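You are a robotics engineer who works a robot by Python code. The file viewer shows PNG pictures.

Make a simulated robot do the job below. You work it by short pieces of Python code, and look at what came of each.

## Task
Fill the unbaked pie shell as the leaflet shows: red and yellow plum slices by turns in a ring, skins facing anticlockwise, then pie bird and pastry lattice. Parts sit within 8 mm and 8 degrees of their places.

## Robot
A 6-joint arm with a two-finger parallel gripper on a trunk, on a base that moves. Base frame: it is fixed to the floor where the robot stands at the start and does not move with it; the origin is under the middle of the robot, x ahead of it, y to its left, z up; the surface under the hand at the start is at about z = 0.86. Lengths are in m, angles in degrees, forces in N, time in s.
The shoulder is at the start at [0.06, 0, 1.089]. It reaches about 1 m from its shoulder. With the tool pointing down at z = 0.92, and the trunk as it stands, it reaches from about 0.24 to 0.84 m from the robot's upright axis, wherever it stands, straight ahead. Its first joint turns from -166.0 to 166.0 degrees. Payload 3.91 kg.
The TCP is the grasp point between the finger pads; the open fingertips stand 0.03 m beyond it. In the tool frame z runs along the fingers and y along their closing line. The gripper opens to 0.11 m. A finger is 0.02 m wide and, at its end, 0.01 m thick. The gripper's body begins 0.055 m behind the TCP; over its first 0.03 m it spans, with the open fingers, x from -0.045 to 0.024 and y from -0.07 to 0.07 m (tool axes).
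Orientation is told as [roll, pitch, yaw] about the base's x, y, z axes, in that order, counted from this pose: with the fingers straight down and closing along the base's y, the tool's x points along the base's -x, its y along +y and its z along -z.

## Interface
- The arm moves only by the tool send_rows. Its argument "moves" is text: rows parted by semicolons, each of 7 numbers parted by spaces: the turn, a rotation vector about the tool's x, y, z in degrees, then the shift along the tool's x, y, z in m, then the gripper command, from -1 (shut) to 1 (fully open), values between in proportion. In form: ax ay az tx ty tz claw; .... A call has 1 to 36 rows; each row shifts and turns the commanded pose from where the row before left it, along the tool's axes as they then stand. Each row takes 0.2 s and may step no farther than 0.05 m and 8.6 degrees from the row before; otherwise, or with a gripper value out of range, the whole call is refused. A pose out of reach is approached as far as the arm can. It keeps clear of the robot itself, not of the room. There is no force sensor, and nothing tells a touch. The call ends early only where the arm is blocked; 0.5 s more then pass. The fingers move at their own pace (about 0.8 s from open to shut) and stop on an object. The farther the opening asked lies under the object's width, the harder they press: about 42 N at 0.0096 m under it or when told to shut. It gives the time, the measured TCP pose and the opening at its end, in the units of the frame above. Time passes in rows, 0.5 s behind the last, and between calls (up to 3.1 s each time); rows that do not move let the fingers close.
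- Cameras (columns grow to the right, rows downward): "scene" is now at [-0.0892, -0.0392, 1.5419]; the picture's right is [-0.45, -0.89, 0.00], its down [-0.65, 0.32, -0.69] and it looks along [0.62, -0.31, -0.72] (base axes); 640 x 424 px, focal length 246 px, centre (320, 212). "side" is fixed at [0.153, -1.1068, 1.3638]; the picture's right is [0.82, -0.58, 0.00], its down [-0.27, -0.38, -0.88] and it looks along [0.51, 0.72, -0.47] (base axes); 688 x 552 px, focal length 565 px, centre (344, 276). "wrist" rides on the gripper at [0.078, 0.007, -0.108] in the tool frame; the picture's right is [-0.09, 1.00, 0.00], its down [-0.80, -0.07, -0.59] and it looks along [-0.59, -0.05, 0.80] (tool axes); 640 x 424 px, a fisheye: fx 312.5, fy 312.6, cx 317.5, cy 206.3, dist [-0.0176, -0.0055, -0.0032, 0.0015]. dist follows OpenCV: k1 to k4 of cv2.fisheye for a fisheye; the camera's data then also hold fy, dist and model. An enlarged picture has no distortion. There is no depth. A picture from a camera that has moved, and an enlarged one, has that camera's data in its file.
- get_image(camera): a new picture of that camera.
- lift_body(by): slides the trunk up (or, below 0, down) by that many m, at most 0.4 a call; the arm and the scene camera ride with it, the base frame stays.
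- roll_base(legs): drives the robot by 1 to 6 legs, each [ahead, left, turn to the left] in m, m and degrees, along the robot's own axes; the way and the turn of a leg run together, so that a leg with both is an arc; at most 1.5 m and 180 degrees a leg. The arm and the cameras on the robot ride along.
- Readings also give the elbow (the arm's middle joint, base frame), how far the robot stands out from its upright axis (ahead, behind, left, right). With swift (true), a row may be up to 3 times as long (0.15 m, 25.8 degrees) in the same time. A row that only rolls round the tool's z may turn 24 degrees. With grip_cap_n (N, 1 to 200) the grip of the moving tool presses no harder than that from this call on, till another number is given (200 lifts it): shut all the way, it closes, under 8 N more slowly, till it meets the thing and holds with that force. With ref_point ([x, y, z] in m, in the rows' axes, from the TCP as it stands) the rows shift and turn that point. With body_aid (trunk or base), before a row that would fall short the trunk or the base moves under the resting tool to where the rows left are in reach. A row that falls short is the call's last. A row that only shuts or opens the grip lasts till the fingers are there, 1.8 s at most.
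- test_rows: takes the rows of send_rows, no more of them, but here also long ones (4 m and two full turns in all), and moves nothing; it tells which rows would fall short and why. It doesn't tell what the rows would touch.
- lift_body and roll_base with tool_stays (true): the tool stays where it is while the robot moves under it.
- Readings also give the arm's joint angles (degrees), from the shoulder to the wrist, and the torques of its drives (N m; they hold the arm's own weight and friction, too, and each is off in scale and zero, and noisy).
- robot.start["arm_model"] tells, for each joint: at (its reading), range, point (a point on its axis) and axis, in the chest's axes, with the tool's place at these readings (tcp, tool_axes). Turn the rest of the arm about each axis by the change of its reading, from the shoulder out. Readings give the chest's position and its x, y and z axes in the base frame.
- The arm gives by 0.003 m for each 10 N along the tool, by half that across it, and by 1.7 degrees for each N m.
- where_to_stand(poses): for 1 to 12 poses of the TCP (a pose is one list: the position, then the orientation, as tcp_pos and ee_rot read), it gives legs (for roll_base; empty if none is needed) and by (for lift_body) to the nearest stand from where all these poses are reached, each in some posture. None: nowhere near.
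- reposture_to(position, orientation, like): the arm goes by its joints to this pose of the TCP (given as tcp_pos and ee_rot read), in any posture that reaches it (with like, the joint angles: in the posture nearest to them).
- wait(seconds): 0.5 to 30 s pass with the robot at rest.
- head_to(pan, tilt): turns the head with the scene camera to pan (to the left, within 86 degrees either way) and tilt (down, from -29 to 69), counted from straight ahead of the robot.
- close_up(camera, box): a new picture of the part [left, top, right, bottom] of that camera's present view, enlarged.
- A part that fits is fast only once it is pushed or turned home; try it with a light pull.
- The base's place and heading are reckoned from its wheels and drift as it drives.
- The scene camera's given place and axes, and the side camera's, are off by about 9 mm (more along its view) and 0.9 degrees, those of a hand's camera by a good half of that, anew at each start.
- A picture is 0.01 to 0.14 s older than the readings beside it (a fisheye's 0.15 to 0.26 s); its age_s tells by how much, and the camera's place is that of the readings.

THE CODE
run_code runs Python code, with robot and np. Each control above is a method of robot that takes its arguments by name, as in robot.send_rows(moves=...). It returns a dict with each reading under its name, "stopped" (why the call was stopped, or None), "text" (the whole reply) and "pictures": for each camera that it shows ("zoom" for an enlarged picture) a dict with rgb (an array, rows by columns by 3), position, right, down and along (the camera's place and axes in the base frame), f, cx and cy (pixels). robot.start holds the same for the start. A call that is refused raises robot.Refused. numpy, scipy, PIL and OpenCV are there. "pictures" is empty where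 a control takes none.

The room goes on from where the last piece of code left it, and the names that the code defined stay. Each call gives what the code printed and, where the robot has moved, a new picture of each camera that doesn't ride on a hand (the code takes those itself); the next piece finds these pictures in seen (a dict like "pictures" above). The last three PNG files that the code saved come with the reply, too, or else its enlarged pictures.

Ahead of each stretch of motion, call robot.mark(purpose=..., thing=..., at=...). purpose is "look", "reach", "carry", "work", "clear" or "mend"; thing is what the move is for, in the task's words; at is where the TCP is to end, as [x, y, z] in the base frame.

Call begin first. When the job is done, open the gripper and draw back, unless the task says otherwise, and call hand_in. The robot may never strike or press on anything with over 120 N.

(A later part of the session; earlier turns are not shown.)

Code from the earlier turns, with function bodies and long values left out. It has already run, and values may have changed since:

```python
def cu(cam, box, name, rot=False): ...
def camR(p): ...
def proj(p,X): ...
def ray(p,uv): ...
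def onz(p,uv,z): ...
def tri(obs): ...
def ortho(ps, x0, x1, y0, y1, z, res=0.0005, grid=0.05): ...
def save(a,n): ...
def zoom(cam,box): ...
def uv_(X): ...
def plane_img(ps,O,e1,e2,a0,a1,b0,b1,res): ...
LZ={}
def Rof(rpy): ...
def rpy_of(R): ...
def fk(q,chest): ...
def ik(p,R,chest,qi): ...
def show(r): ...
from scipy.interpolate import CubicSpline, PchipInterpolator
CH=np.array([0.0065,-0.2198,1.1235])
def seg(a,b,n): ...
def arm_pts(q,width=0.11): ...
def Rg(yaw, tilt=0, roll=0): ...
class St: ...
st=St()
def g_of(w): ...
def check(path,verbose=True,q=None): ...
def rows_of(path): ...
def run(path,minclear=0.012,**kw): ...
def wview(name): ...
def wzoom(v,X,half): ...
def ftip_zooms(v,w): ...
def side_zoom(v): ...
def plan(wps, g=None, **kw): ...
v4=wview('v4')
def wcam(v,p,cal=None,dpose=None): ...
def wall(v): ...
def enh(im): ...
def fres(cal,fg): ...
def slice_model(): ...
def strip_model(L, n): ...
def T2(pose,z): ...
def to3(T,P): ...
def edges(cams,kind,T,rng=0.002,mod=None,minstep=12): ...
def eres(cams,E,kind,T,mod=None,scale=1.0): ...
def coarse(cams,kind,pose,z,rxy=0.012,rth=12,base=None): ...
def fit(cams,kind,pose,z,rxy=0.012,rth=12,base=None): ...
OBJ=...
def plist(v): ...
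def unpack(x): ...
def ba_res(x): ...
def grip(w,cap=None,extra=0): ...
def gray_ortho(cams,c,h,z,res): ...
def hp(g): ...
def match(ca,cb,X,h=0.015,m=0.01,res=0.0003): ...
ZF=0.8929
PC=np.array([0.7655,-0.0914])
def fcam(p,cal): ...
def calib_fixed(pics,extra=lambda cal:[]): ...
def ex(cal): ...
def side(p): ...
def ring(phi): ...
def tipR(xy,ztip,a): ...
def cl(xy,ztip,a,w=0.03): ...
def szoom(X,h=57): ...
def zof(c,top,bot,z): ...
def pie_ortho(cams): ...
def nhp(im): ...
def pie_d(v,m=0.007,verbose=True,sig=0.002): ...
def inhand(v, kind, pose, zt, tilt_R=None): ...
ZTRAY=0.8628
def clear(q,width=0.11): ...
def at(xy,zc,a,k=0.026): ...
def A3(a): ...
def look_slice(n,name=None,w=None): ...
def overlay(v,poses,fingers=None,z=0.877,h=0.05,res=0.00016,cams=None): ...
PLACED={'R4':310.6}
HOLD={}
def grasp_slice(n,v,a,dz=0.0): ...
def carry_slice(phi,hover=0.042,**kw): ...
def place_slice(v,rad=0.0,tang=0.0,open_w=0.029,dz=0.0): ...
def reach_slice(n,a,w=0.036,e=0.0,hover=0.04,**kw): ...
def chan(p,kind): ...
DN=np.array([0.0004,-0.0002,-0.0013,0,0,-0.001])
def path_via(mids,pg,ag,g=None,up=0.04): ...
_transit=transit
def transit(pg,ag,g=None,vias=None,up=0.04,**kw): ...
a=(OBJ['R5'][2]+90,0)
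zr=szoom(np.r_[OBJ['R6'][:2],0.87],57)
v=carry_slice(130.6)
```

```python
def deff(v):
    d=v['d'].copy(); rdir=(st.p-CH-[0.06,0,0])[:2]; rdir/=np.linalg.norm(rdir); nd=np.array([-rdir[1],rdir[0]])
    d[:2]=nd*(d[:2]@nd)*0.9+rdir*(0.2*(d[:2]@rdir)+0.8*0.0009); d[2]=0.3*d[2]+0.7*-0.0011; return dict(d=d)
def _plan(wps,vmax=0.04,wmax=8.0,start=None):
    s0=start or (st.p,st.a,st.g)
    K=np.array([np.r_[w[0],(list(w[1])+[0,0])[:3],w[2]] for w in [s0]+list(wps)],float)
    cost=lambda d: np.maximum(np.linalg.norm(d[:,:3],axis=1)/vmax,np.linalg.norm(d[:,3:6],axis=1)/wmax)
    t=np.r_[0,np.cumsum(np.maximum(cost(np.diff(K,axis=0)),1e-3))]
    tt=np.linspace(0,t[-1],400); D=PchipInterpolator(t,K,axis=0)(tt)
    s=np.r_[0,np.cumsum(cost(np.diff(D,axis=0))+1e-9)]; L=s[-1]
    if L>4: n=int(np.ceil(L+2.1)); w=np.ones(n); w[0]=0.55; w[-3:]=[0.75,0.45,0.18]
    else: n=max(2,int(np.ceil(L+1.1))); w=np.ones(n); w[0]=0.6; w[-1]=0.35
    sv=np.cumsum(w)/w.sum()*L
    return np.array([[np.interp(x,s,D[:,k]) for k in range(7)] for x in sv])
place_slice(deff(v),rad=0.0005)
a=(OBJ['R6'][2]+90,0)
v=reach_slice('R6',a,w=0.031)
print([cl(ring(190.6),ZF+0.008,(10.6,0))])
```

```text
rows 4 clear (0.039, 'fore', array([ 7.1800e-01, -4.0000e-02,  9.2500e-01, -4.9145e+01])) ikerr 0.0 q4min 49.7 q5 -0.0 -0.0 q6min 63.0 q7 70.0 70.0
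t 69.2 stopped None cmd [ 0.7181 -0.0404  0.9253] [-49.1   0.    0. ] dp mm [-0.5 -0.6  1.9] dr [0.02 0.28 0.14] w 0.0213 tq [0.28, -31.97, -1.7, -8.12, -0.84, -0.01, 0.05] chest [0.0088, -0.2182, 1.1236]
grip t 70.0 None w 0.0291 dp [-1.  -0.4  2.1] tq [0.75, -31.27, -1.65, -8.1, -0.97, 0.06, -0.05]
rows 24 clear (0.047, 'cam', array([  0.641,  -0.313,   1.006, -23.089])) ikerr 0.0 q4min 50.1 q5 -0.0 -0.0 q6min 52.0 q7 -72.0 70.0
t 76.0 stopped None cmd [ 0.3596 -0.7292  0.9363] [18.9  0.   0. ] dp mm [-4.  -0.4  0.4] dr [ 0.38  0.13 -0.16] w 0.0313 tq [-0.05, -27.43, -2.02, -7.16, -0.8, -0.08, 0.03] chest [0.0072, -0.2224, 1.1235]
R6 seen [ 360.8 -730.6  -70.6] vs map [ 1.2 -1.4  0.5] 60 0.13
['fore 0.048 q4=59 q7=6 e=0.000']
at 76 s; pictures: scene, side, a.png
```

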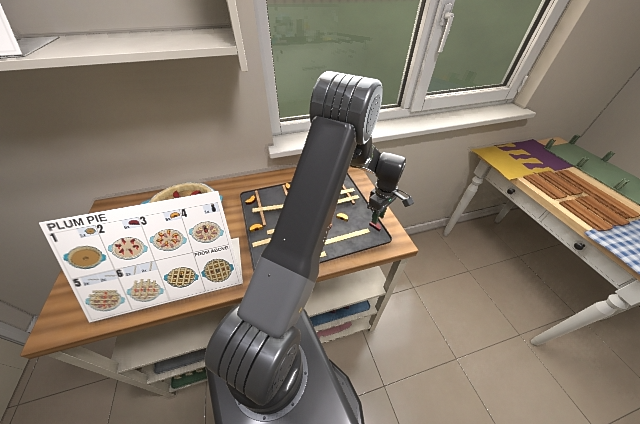

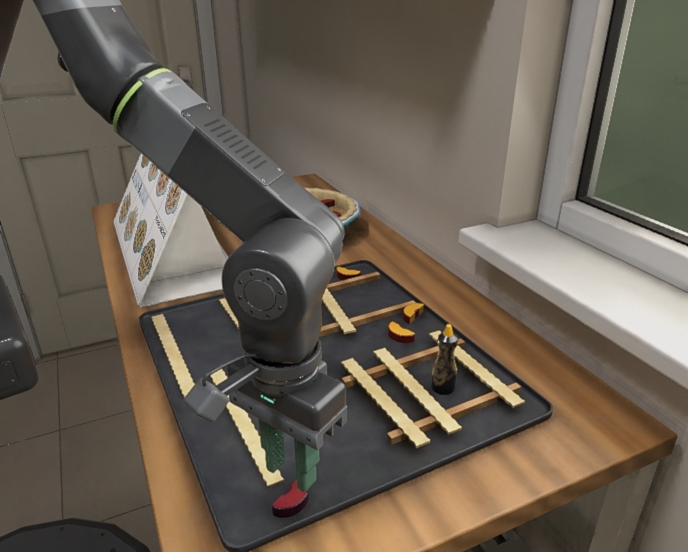

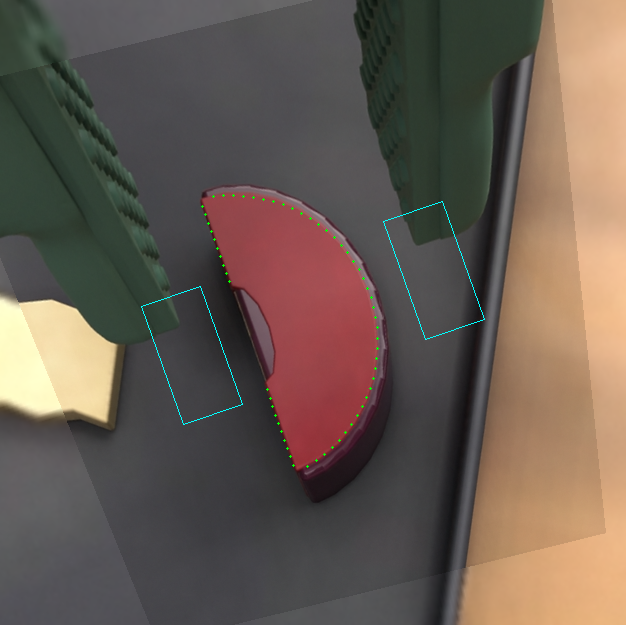

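```python
def grasp_slice(n,v,a,dz=0.0,e=0.0,sh=0.0,zc=None):
    pose=v['pose']; a=A3(a); a[0]+=((pose[2]-90-a[0])+90)%180-90; s_=np.radians(pose[2])
    zc=zc or (0.0085 if abs(a[1])>1 else 0.0068)
    xy=pose[:2]+e*np.array([np.sin(s_),-np.cos(s_)])+sh*np.array([np.cos(s_),np.sin(s_)])
    pg=at(xy,ZTRAY+zc-0.0005+dz,a)
    run(plan([(pg+[0,0,0.018],a),(pg,a)],vmax=0.022))
    r=grip(None,cap=10)
    HOLD.clear(); HOLD.update(n=n,zc=zc,a=a.copy(),dyaw=a[0]-pose[2],e=e)
    assert 0.018<r['gripper_width']<0.025,'bad grasp'
POS={}
def rt(xy,f):
    o=np.array(xy[:2])-ring(f); ph=np.radians(f); return np.array([o@[np.cos(ph),np.sin(ph)],o@[-np.sin(ph),np.cos(ph)]])
def survey(v):
    for m,f in PLACED.items():
        uv=proj(v['full'],np.r_[ring(f),ZF])
        if not(0<uv[0]<640 and 0<uv[1]<275): continue
        pose,E,err,sc_=fit(wall(v),m[0],[*ring(f),f+90],ZF+0.015,rxy=0.005,rth=6)
        if len(E)>33 and err<0.3:
            print('  ',m,round(f),'radial %.1f tang %.1f'%tuple(rt(pose,f)*1000),'ang %.1f'%(pose[2]-f-90),len(E),round(err,2)); POS[m]=pose
def carry_slice(phi,hover=0.042,**kw):
    a=HOLD['a'].copy(); y=phi+90+HOLD['dyaw']; a[0]=y+360*np.round((a[0]-y)/360); HOLD['ap']=a; HOLD['phi']=phi
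    ph=np.radians(phi); rh=np.array([np.cos(ph),np.sin(ph)]); e=HOLD['e']
    pp=at(ring(phi)+e*rh,ZF+HOLD['zc']+0.001,a)
    robot.mark(purpose='carry',thing=('red' if HOLD['n'][0]=='R' else 'yellow')+' plum slice',at=list(pp.round(4)))
    run(transit(pp+[0,0,hover],a,**kw))
    v=wview('pl_'+HOLD['n']); v['hand']=wzoom(v,st.p+Rg(*st.a)@np.array([0,0,0.02]),70); wzoom(v,np.r_[(PC+ring(phi))/2,ZF],125)
    pie_d(v)
    c=st.p+Rg(*st.a)@np.array([0,0,0.026]); zt=c[2]-HOLD['zc']+0.015; c[:2]-=e*rh
    cams=[wcam(v,v['hand'],None,np.zeros(6))]
    pose,E,err,sc_=fit(cams,HOLD['n'][0],[c[0],c[1],phi+90],zt,rxy=0.004,rth=3)
    off=(pose[:2]-c[:2]); v['rad']=off@rh
    print('in hand: radial %.1f tang %.1f ang %.1f'%(off@rh*1000,off@[-np.sin(ph),np.cos(ph)]*1000,pose[2]-phi-90),len(E),round(err,2))
    v['ih']=overlay(v,[(HOLD['n'][0],pose)],z=zt,h=0.035,res=0.000165,cams=cams)
    survey(v)
    save(np.hstack([v['full']['rgb'],v['ih'][:424,:424]]),'a.png'); save(szoom(c-[0,0,0.02],50)['rgb'],'c.png')
    return v
grasp_slice('R6',v,a,e=-0.004,sh=-0.001,zc=0.0100)
v=carry_slice(190.6)
```

```text
rows 3 clear (0.201, 'bird-body', array([ 0.364, -0.728,  0.905, 19.388])) ikerr 0.0 q4min 71.1 q5 -0.0 -0.0 q6min 48.0 q7 -73.0 -73.0
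t 77.0 stopped None cmd [ 0.3643 -0.7283  0.8983] [19.4  0.   0. ] dp mm [-0.9  0.8 -0.7] dr [ 0.32  0.   -0.19] w 0.0313 tq [0.3, -27.39, -1.53, -6.96, -0.79, -0.01, 0.0] chest [0.0075, -0.2225, 1.1236]
grip t 78.1 None w 0.0212 dp [-1.7  0.8  0.7] tq [0.46, -28.36, -1.83, -6.78, -0.85, 0.03, 0.07]
rows 22 clear (0.042, 'cam', array([ 0.655, -0.226,  0.977, 11.658])) ikerr 0.0 q4min 57.8 q5 -0.0 -0.0 q6min 50.0 q7 -73.0 6.0
t 83.6 stopped None cmd [ 0.7003 -0.1043  0.9719] [10.6  0.   0. ] dp mm [-2.7 -0.6  1.4] dr [-0.06  0.29  0.1 ] w 0.0212 tq [0.68, -29.53, -1.9, -8.74, -0.9, 0.09, 0.0] chest [0.0086, -0.2189, 1.1243]
pie_d n 100 mm [0.06 3.02 0.6 ] deg [ 0.01  0.31 -0.01] res 0.05
in hand: radial -0.5 tang 0.1 ang -0.9 35 0.11
   R1 251 radial 1.4 tang 1.5 ang -5.0 36 0.23
   R5 131 radial -1.4 tang 0.2 ang 0.1 49 0.09
at 84 s; pictures: scene, side, a.png, c.png
```

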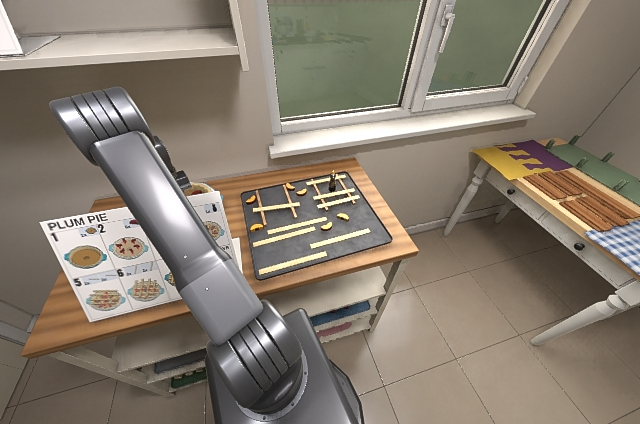

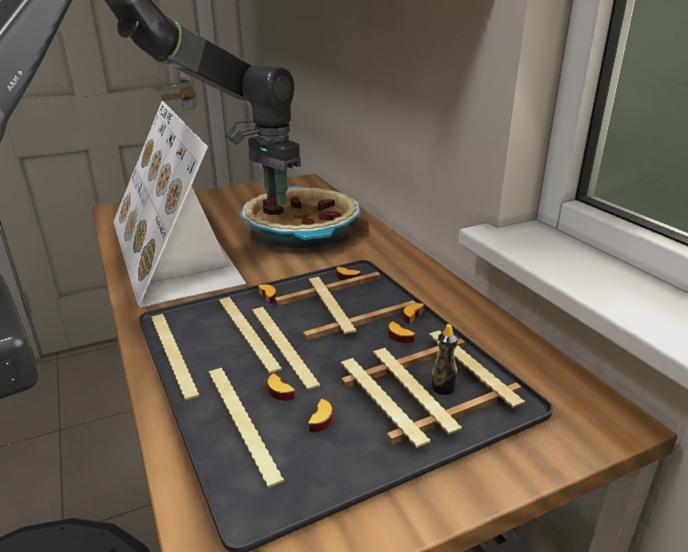

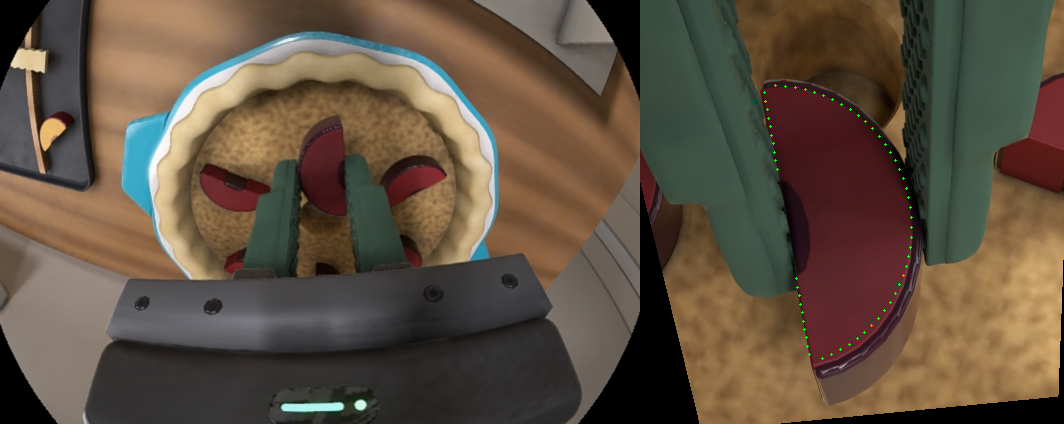

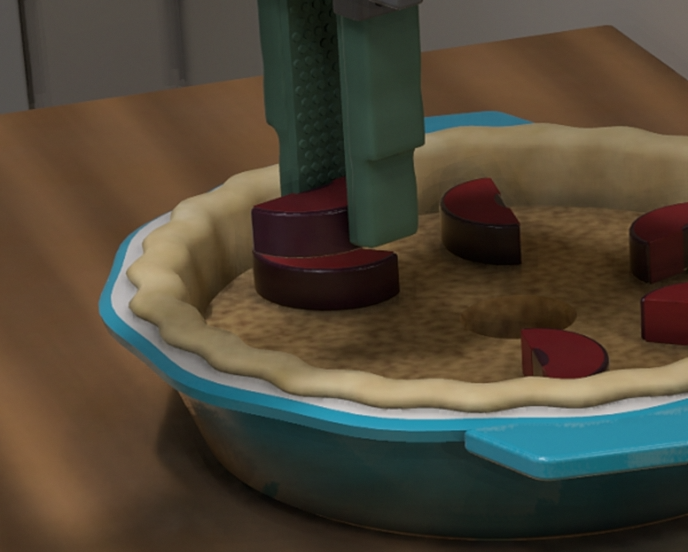

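```python
place_slice(deff(v),rad=0.0003)
E_=0.006
a=(OBJ['Y2'][2]-270,0)
v=reach_slice('Y2',a,w=0.032,e=E_)
wzoom(v,np.r_[OBJ['Y3'][:2],0.87],60)
save(np.hstack([ortho(wall(v4),0.62,0.77,-0.60,-0.47,0.876,0.00022,0.01),ortho(wall(v),0.62,0.77,-0.60,-0.47,0.876,0.00022,0.01)]),'b.png')
save(szoom(np.r_[PC,0.9],60)['rgb'],'c.png')
```

```text
rows 4 clear (0.048, 'fore', array([ 0.7  , -0.107,  0.929, 10.611])) ikerr 0.0 q4min 58.2 q5 -0.0 -0.0 q6min 59.0 q7 5.0 5.0
t 84.7 stopped None cmd [ 0.6996 -0.1071  0.9292] [10.6  0.   0. ] dp mm [-4.2 -0.6 -0.3] dr [-0.06  0.29  0.09] w 0.0212 tq [0.34, -29.96, -1.77, -7.26, -0.99, 0.04, 0.05] chest [0.0087, -0.2188, 1.1244]
grip t 85.5 None w 0.0291 dp [-2.1  0.2 -0.1] tq [0.7, -29.79, -1.59, -7.69, -0.93, 0.12, 0.06]
rows 13 clear (0.055, 'cam', array([ 0.7  , -0.107,  0.95 , 10.611])) ikerr 0.0 q4min 57.5 q5 -0.0 -0.0 q6min 60.0 q7 5.0 56.0
t 89.1 stopped None cmd [ 0.7029 -0.3408  0.9363] [-61.1   0.    0. ] dp mm [-0.4 -0.7 -0.2] dr [-0.22 -0.01 -0.07] w 0.0324 tq [1.08, -30.06, -1.55, -7.88, -0.97, 0.12, 0.08] chest [0.0085, -0.2195, 1.1238]
Y2 seen [ 704.6 -345.1  208.9] vs map [-1.1  1.   0. ] 60 0.11
at 89 s; pictures: scene, side, a.png, b.png, c.png
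```

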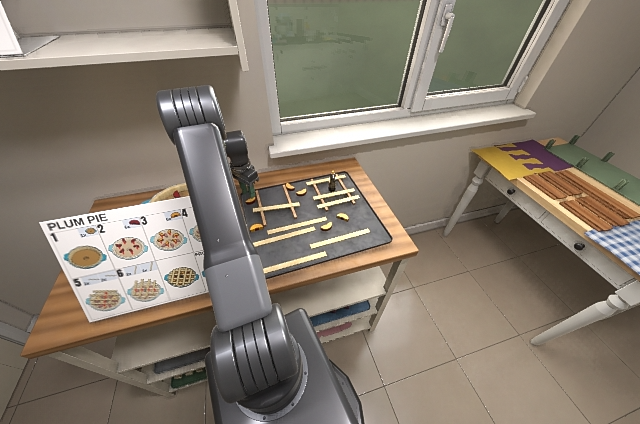

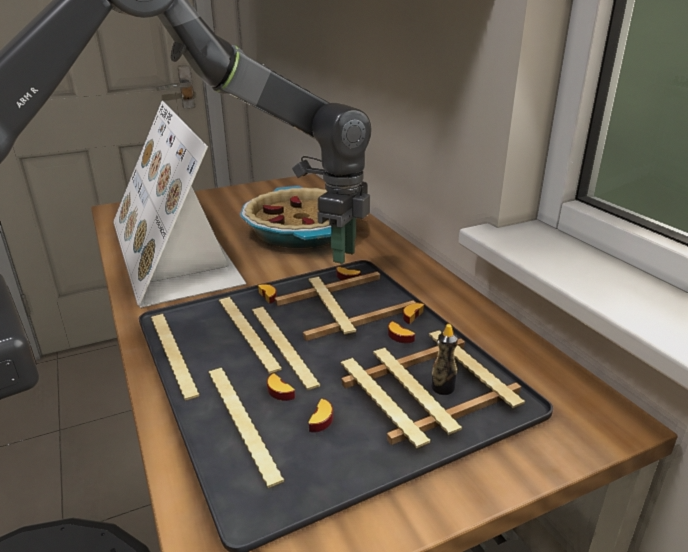

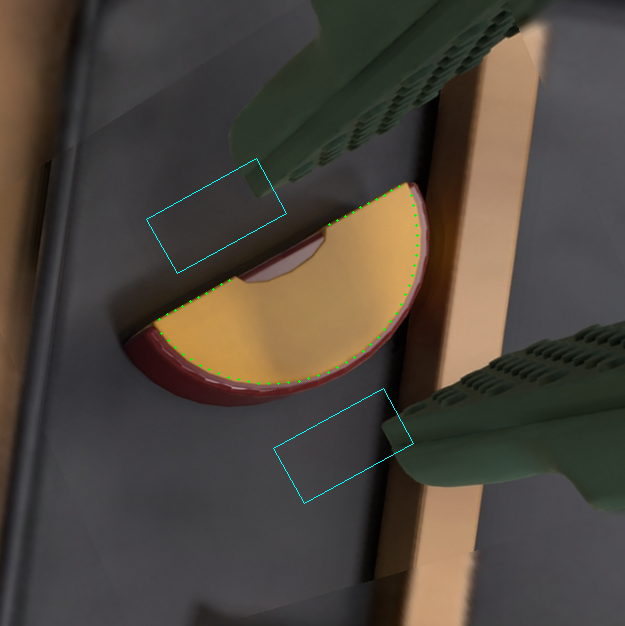

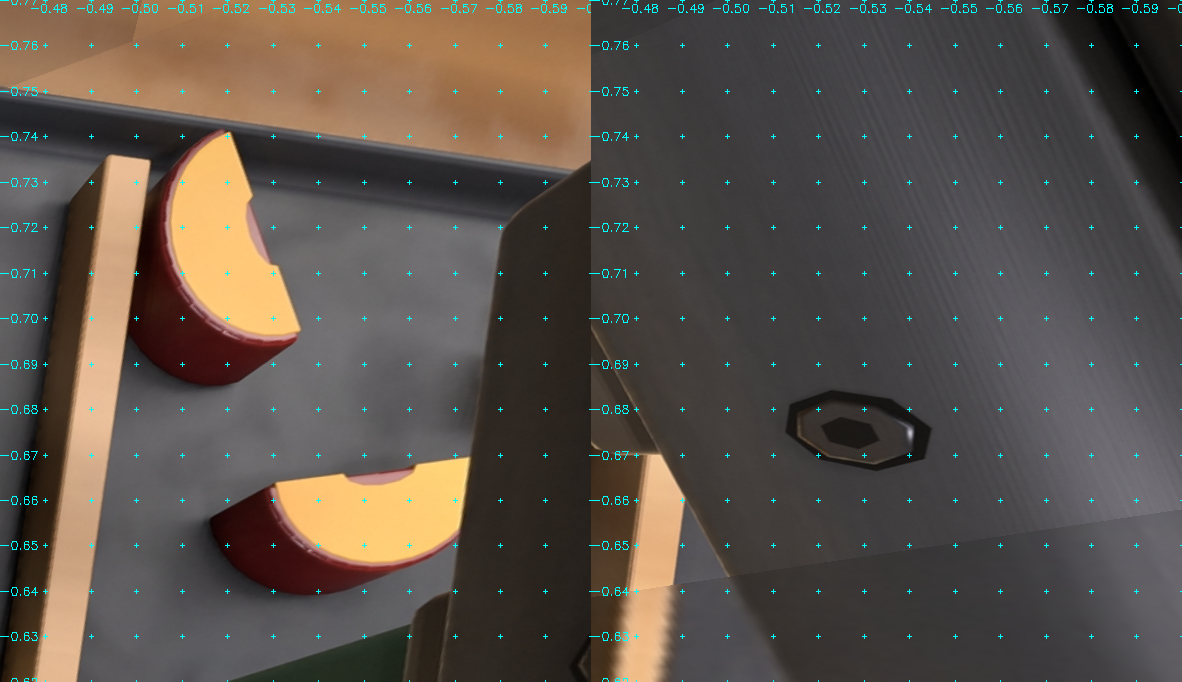

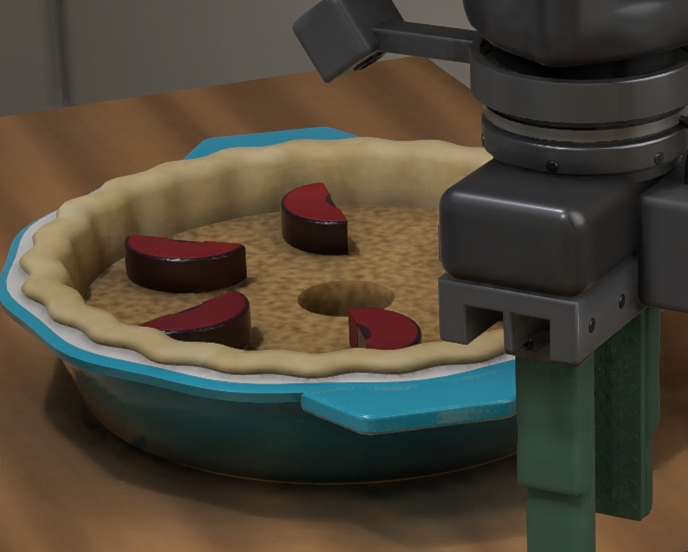

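```python
grasp_slice('Y2',v,a,e=E_,sh=-0.001,zc=0.0075)
v=carry_slice(160.6,hover=0.036)
def gap_view(v,phi,e,w,tang=0.0,rad=0.0):
    ph=np.radians(phi); rh=np.array([np.cos(ph),np.sin(ph)]); th_=np.array([-np.sin(ph),np.cos(ph)]); c=ring(phi)+tang*th_+rad*rh
    ps=[('Y',np.r_[c,phi+90])]+[(m[0],POS[m]) for m in POS if abs((PLACED[m]-phi+180)%360-180)<31]
    return overlay(v,ps,(np.r_[c+e*rh,phi+90],w),z=ZF+0.015,h=0.06,res=0.00018)
save(gap_view(v,160.6,E_,0.026),'b.png')
```

```text
rows 3 clear (0.057, 'fore', array([  0.703,  -0.339,   0.896, -61.083])) ikerr 0.0 q4min 57.6 q5 -0.0 -0.0 q6min 56.0 q7 56.0 56.0
t 90.0 stopped None cmd [ 0.7026 -0.3394  0.8958] [-61.1   0.    0. ] dp mm [-2.7 -1.1  0.3] dr [-0.22 -0.01 -0.12] w 0.0324 tq [1.27, -30.22, -1.83, -7.45, -0.85, 0.02, -0.01] chest [0.0085, -0.2196, 1.1239]
grip t 91.4 None w 0.021 dp [-2.6 -0.7  0.6] tq [-0.86, -28.68, -1.73, -7.53, -0.75, -0.06, 0.06]
rows 11 clear (0.043, 'cam', array([  0.693,  -0.067,   0.963, -19.4  ])) ikerr 0.0 q4min 57.7 q5 -0.0 -0.0 q6min 58.0 q7 39.0 56.0
t 94.6 stopped None cmd [ 0.6931 -0.0666  0.9634] [-19.4   0.    0. ] dp mm [-0.7 -1.2 -0.3] dr [ 0.16  0.16 -0.3 ] w 0.021 tq [0.28, -29.99, -1.99, -8.1, -0.77, 0.0, -0.06] chest [0.0079, -0.217, 1.1234]
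pie_d n 78 mm [ 2.15  1.17 -0.96] deg [ 0.18  0.05 -0.44] res 0.04
in hand: radial -1.8 tang 0.1 ang -0.3 44 0.24
   R2 71 radial -1.9 tang -0.2 ang 0.0 46 0.12
   R6 191 radial 2.4 tang 1.1 ang -2.2 35 0.11
at 95 s; pictures: scene, side, a.png, c.png, b.png
```

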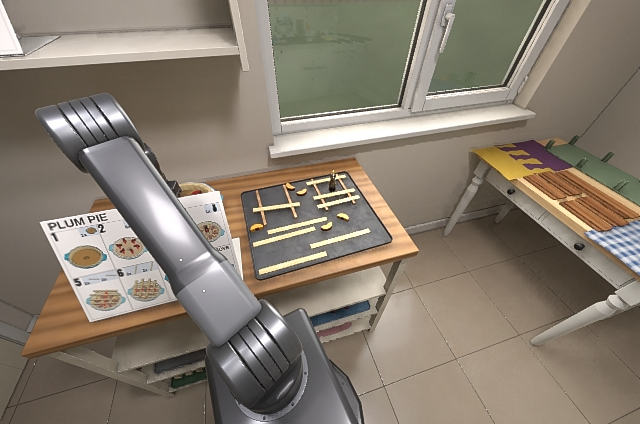

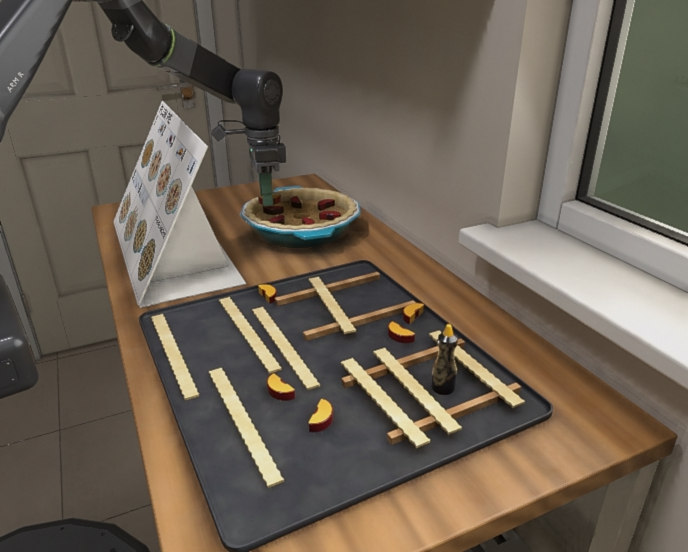

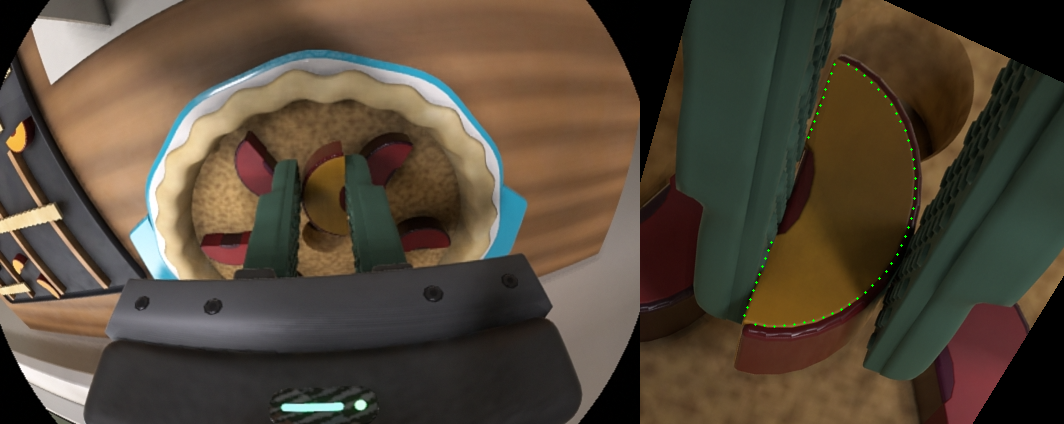

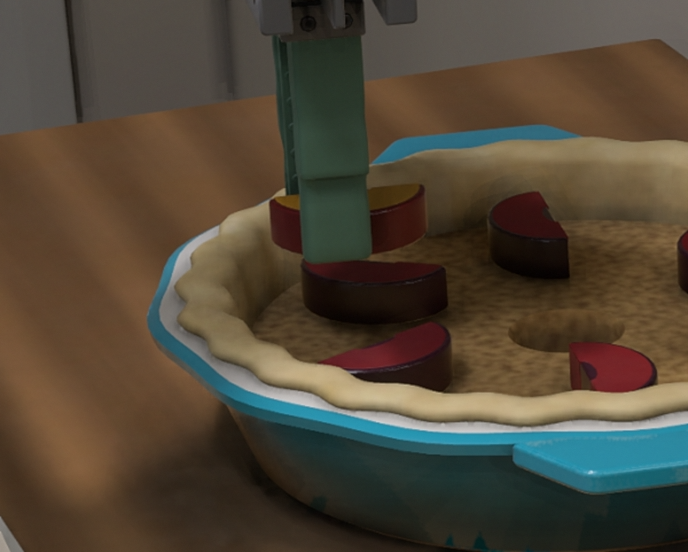

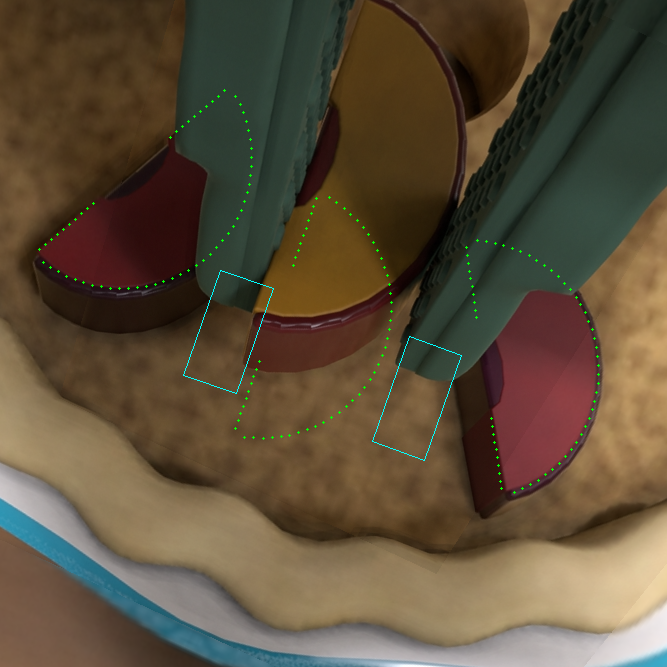

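```python
def lower_slice(v,rad=0.0,tang=0.0,dz=0.0):
    phi=HOLD['phi']; a=HOLD['ap'].copy(); d=deff(v)['d']; ph=np.radians(phi); a[0]-=0.7*np.degrees(d[5])
    rh=np.array([np.cos(ph),np.sin(ph)]); th_=np.array([-np.sin(ph),np.cos(ph)])
    xy=ring(phi)+(rad+HOLD['e'])*rh+tang*th_
    tgt=at(xy,ZF+HOLD['zc']-0.0002+dz,a)-d[:3]
    run(plan([(tgt+[0,0,0.019],a),(tgt,a)],vmax=0.018))
    u=wview('low_'+HOLD['n']); wzoom(u,np.r_[ring(phi),ZF],130)
    dd=pie_d(u)
    if dd is not None:
        err=st.p+dd[:3]-at(xy,ZF+HOLD['zc'],a); print('hand error radial %.1f tang %.1f z %.1f'%(err[:2]@rh*1000,err[:2]@th_*1000,err[2]*1000)); u['err']=np.array([err[:2]@rh,err[:2]@th_,err[2]])
    save(u['z'][0]['rgb'],'a.png'); return u
def release_slice(w=0.0255):
    robot.mark(purpose='clear',thing='yellow plum slice',at=list((st.p+[0,0,0.04]).round(4)))
    grip(w); PLACED[HOLD['n']]=HOLD['phi']
u=lower_slice(v,rad=0.0012,tang=0.0007)
```

```text
rows 4 clear (0.035, 'cam', array([  0.691,  -0.068,   0.927, -19.089])) ikerr 0.0 q4min 58.3 q5 -0.0 -0.0 q6min 58.0 q7 39.0 39.0
t 95.7 stopped None cmd [ 0.6907 -0.0677  0.9273] [-19.1   0.    0. ] dp mm [-1.3 -1.6  0.2] dr [ 0.29  0.22 -0.11] w 0.021 tq [0.45, -30.35, -1.13, -7.3, -0.95, -0.04, 0.13] chest [0.008, -0.2169, 1.1234]
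pie_d n 53 mm [ 2.47 -0.27  2.41] deg [ 0.13 -0.02 -0.22] res 0.04
hand error radial -1.7 tang 0.6 z 3.3
at 96 s; pictures: scene, side, a.png
```

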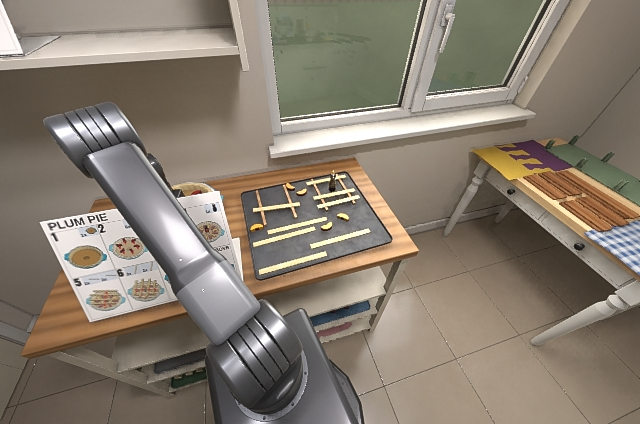

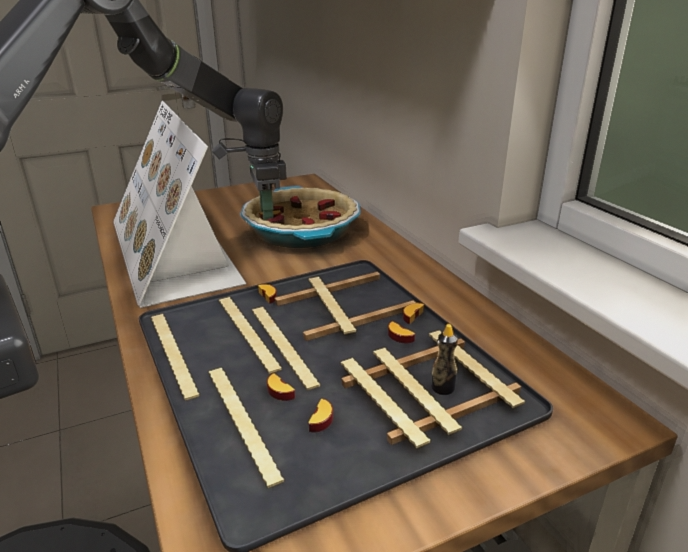

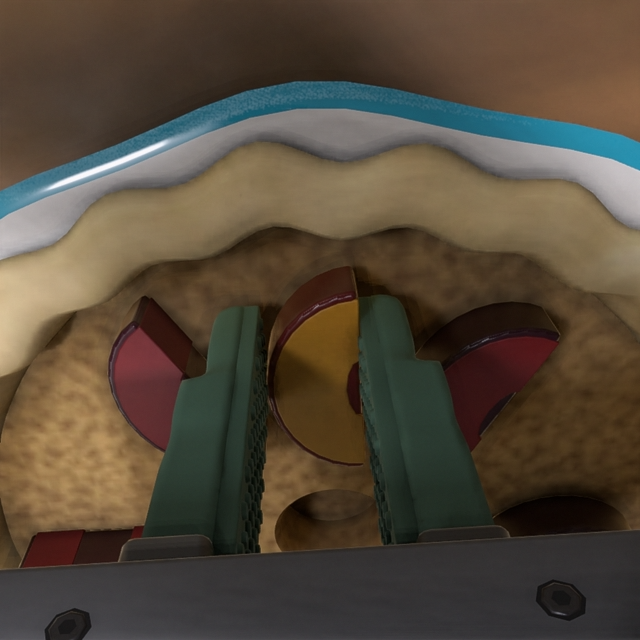

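```python
u2=wview('low2'); wzoom(u2,np.r_[ring(160.6),ZF],130); pie_d(u2); print(u['full']['age_s'],u2['full']['age_s'],u['full']['position'],u2['full']['position'])
u3=dict(u); u3['z']=[]; u3['d']=None; pie_d(u3)
u3=dict(u2); u3['z']=[]; u3['d']=None; pie_d(u3)
save(szoom(np.r_[ring(160.6),0.9],25)['rgb'],'a.png')
```

```text
pie_d n 51 mm [ 2.48 -0.23  2.4 ] deg [ 0.1  -0.02 -0.24] res 0.04
0.208 0.208 [ 0.6202 -0.037   1.0355] [ 0.6202 -0.037   1.0355]
pie_d n 54 mm [ 2.62 -0.16  2.48] deg [ 0.1  -0.04 -0.25] res 0.05
pie_d n 53 mm [ 2.61 -0.17  2.48] deg [ 0.1  -0.04 -0.24] res 0.04
at 96 s; pictures: a.png
```

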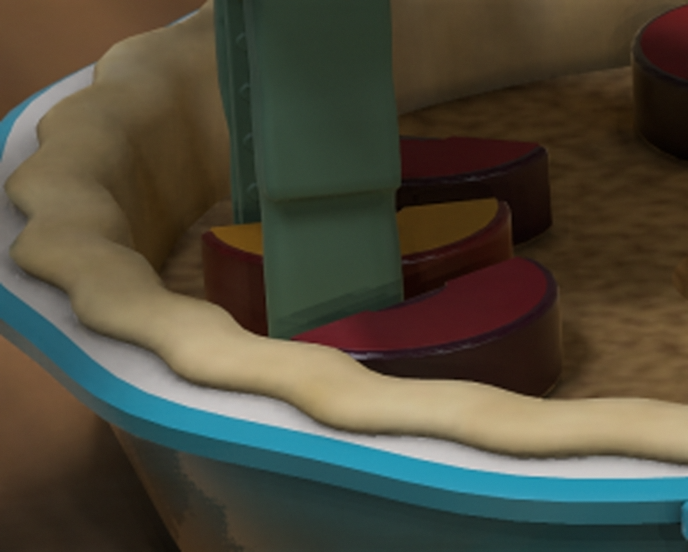

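```python
r=robot.wait(seconds=0.5); print(r['t'],((np.array(r['tcp_pos'])-st.p)*1000).round(1))
u2=wview('low2'); wzoom(u2,np.r_[ring(160.6),ZF],130); pie_d(u2); print(u2['full']['age_s'])
print(((st.p+u2['d'][:3])-at(ring(160.6),ZF+HOLD['zc'],st.a))*1000)
```

```text
96.2 [-1.3 -1.5  0.6]
pie_d n 51 mm [ 1.8   0.02 -0.69] deg [ 0.18 -0.04 -0.19] res 0.04
0.216
[-6.24806152  0.91957594  0.16813291]
at 96 s; pictures: scene, side, 239_zoom.png
```

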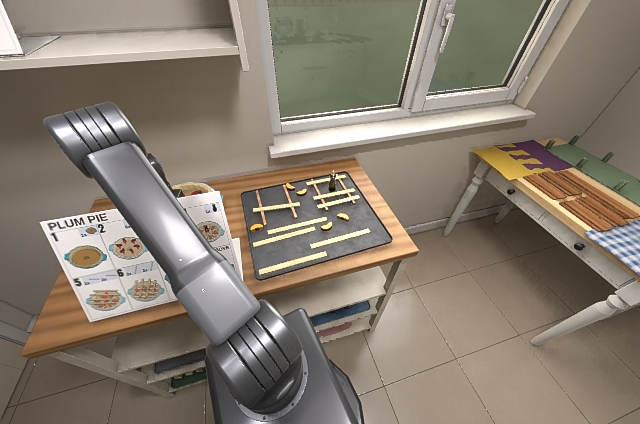

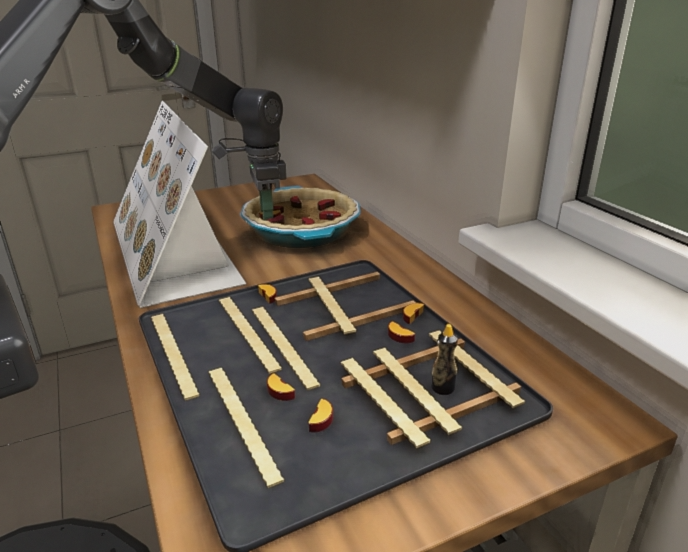

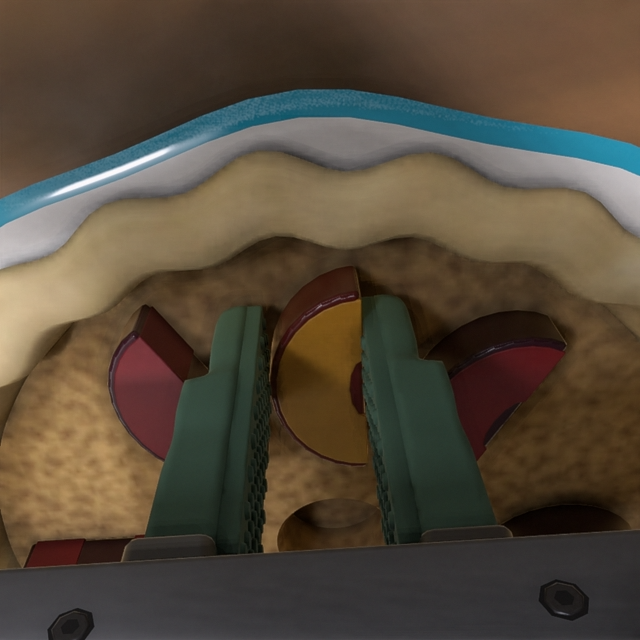

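```python
_wview=wview
def wview(name,settle=True):
    if settle: st.r=robot.wait(seconds=0.5)
    return _wview(name)
release_slice()
a=(OBJ['Y1'][2]-90,-12)
print([cl(OBJ['Y1'][:2],z_,a,0.034) for z_ in (0.867,0.907,0.95)],cl(ring(280.6),ZF+0.004,(-79.4,-12)))
v=reach_slice('Y1',a,w=0.033,e=0.005,vias=[[0.69,-0.15,0.985],[0.655,-0.275,0.985],[0.60,-0.325,0.965]],up=0.035)
save(szoom(np.r_[PC,0.9],60)['rgb'],'c.png')
```

```text
grip t 96.9 None w 0.0249 dp [-1.1 -1.6  0.1] tq [0.45, -29.75, -1.81, -7.41, -0.91, 0.1, 0.02]
['fore 0.036 q4=85 q7=72 e=0.000', 'fore 0.053 q4=85 q7=74 e=0.000', 'cam 0.046 q4=84 q7=76 e=0.000'] fore 0.059 q4=35 q7=82 e=0.000
rows 13 clear (0.038, 'cam', array([  0.691,  -0.068,   0.949, -19.089])) ikerr 0.0 q4min 58.6 q5 -0.0 16.0 q6min 47.0 q7 39.0 74.0
t 100.5 stopped None cmd [ 0.5556 -0.3299  0.9357] [-95.4 -12.    0. ] dp mm [-0.4 -2.2 -2.6] dr [-0.11 -0.09 -0.  ] w 0.0328 tq [0.12, -23.46, -1.27, -5.87, -0.57, 0.09, 0.09] chest [0.0076, -0.2194, 1.1245]
Y1 seen [ 554.6 -319.9   -5.2] vs map [-2.  -0.4  0.2] 60 0.3
at 101 s; pictures: scene, side, a.png, c.png
```

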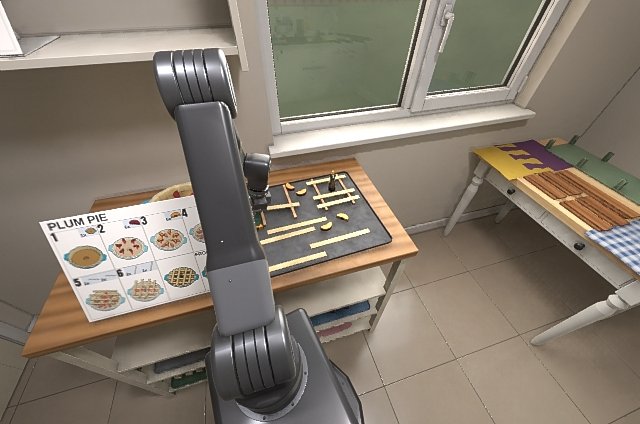

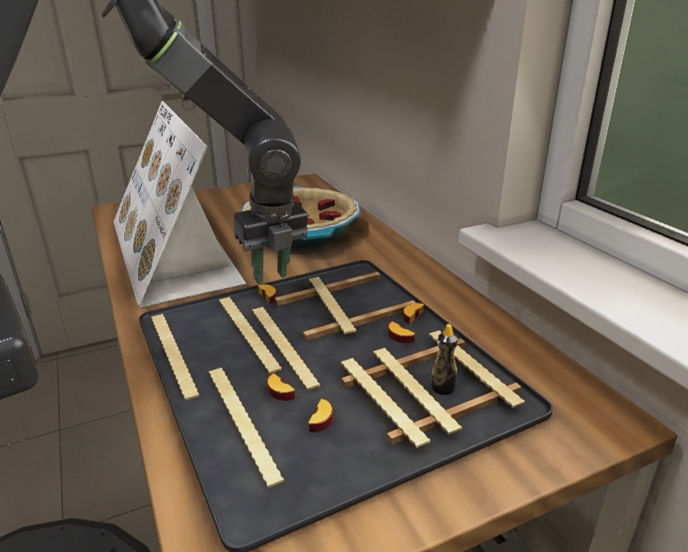

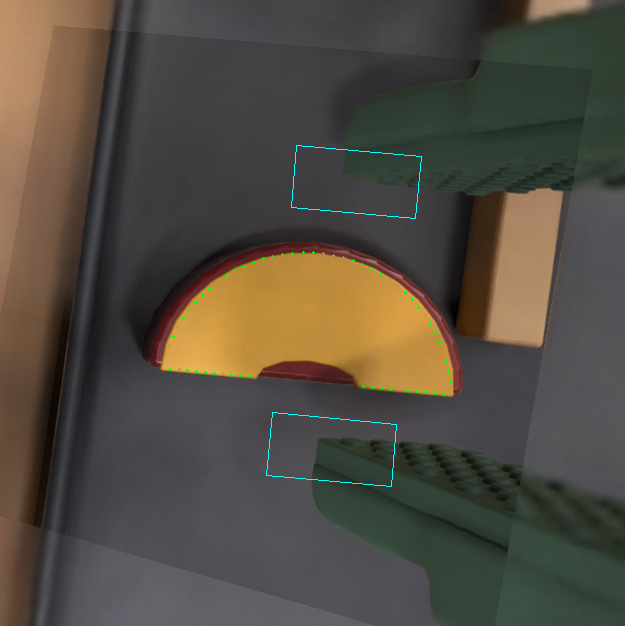

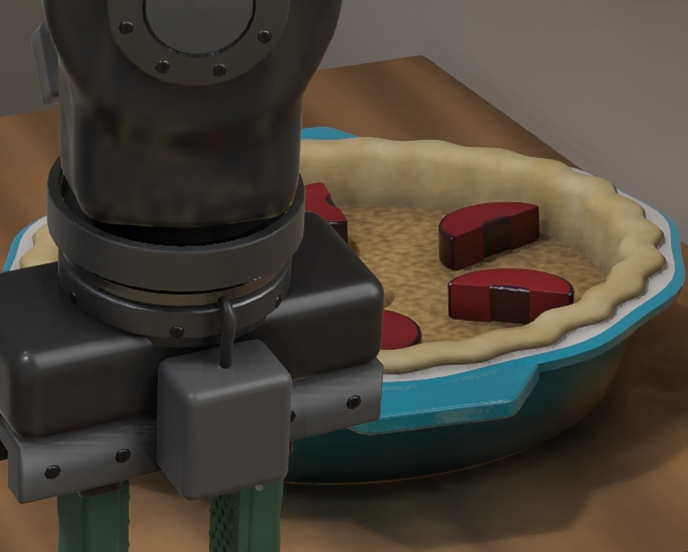

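```python
grasp_slice('Y1',v,a,e=E_,dz=0.0012)
v=carry_slice(280.6,hover=0.036,vias=[[0.61,-0.325,0.965],[0.70,-0.26,0.985]],up=0.03)
save(gap_view(v,280.6,E_,0.026),'b.png')
```

```text
rows 3 clear (0.04, 'fore', array([  0.554,  -0.331,   0.897, -95.215])) ikerr 0.0 q4min 84.7 q5 17.0 17.0 q6min 43.0 q7 72.0 73.0
t 102.0 stopped None cmd [ 0.5535 -0.3313  0.8974] [-95.2 -12.    0. ] dp mm [ 0.9 -0.4 -0.3] dr [-0.11 -0.09 -0.21] w 0.0328 tq [0.4, -24.05, -1.98, -5.87, -0.36, 0.03, 0.04] chest [0.0077, -0.2194, 1.1246]
grip t 103.3 None w 0.0212 dp [ 1.  -0.3 -0.1] tq [0.5, -22.67, -0.94, -5.67, -0.4, 0.16, 0.02]
rows 11 clear (0.048, 'fore', array([  0.554,  -0.331,   0.918, -95.215])) ikerr 0.0 q4min 34.2 q5 12.0 17.0 q6min 46.0 q7 73.0 82.0
t 106.0 stopped None cmd [ 0.7813 -0.1718  0.9638] [-79.4 -12.    0. ] dp mm [-4.3  1.9 -0.4] dr [ 0.08  0.11 -0.18] w 0.0212 tq [0.42, -33.28, -1.81, -8.83, -0.61, -0.02, -0.07] chest [0.0087, -0.2187, 1.1246]
pie_d n 137 mm [ 0.32  2.25 -1.13] deg [ 0.07  0.17 -0.22] res 0.03
in hand: radial 1.7 tang -0.1 ang 0.4 58 0.21
   R4 311 radial -1.4 tang -1.7 ang -0.2 60 0.19
   R1 251 radial -0.3 tang 1.1 ang -0.4 60 0.14
   R6 191 radial 1.1 tang 1.0 ang -0.3 60 0.1
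at 107 s; pictures: scene, side, a.png, c.png, b.png
```

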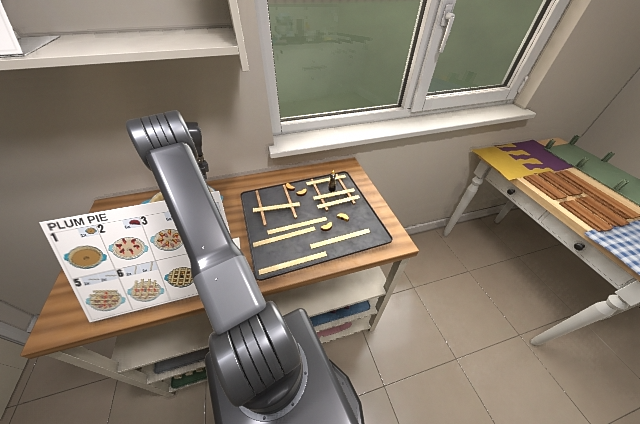

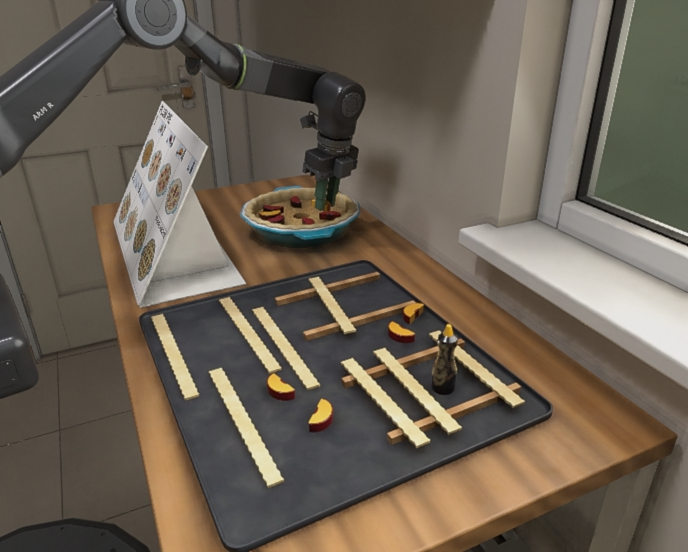

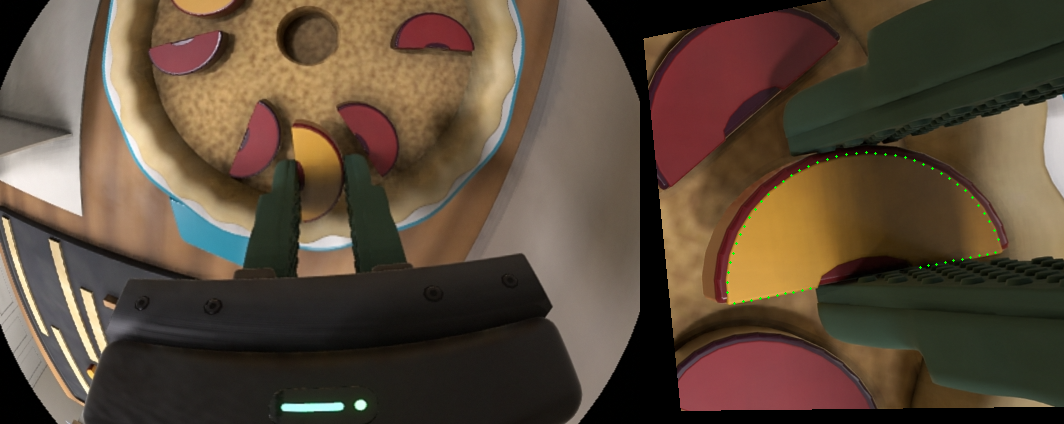

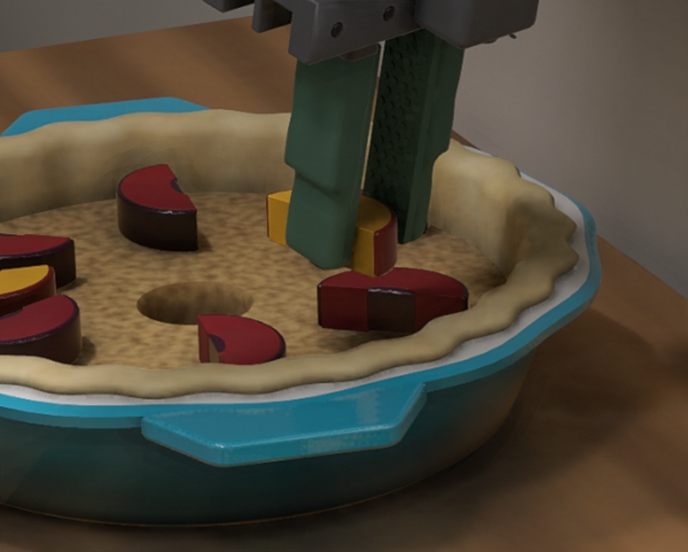

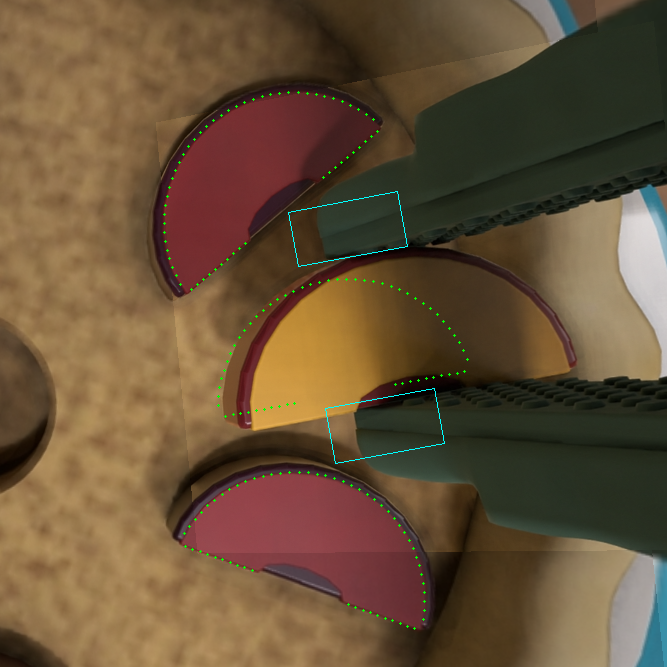

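```python
def deff(v):
    d=v['d'].copy(); rdir=(st.p-CH-[0.06,0,0])[:2]; rdir/=np.linalg.norm(rdir); nd=np.array([-rdir[1],rdir[0]])
    d[:2]=nd*(d[:2]@nd)*0.85+rdir*(0.6*(d[:2]@rdir)+0.4*0.001); d[2]=0.4*d[2]+0.6*-0.0008; return dict(d=d)
u=lower_slice(v,rad=0.0007,tang=-0.0001)
survey(u)
```

```text
rows 4 clear (0.06, 'fore', array([  0.781,  -0.174,   0.928, -79.244])) ikerr 0.0 q4min 34.4 q5 12.0 12.0 q6min 74.0 q7 81.0 82.0
t 108.0 stopped None cmd [ 0.7807 -0.1744  0.9276] [-79.2 -12.    0. ] dp mm [-2.3  0.2 -0.5] dr [ 0.18  0.13 -0.34] w 0.0212 tq [-0.09, -32.97, -1.84, -8.48, -0.75, 0.17, 0.13] chest [0.0088, -0.2187, 1.1246]
pie_d n 108 mm [ 0.52  0.73 -0.24] deg [ 0.03  0.1  -0.39] res 0.03
hand error radial 1.2 tang -0.3 z 0.5
   R3 11 radial 2.7 tang -1.2 ang -0.6 35 0.27
   R1 251 radial -0.2 tang 1.1 ang -0.4 60 0.16
   R6 191 radial 1.5 tang 1.1 ang -0.4 60 0.16
at 109 s; pictures: scene, side, a.png
```

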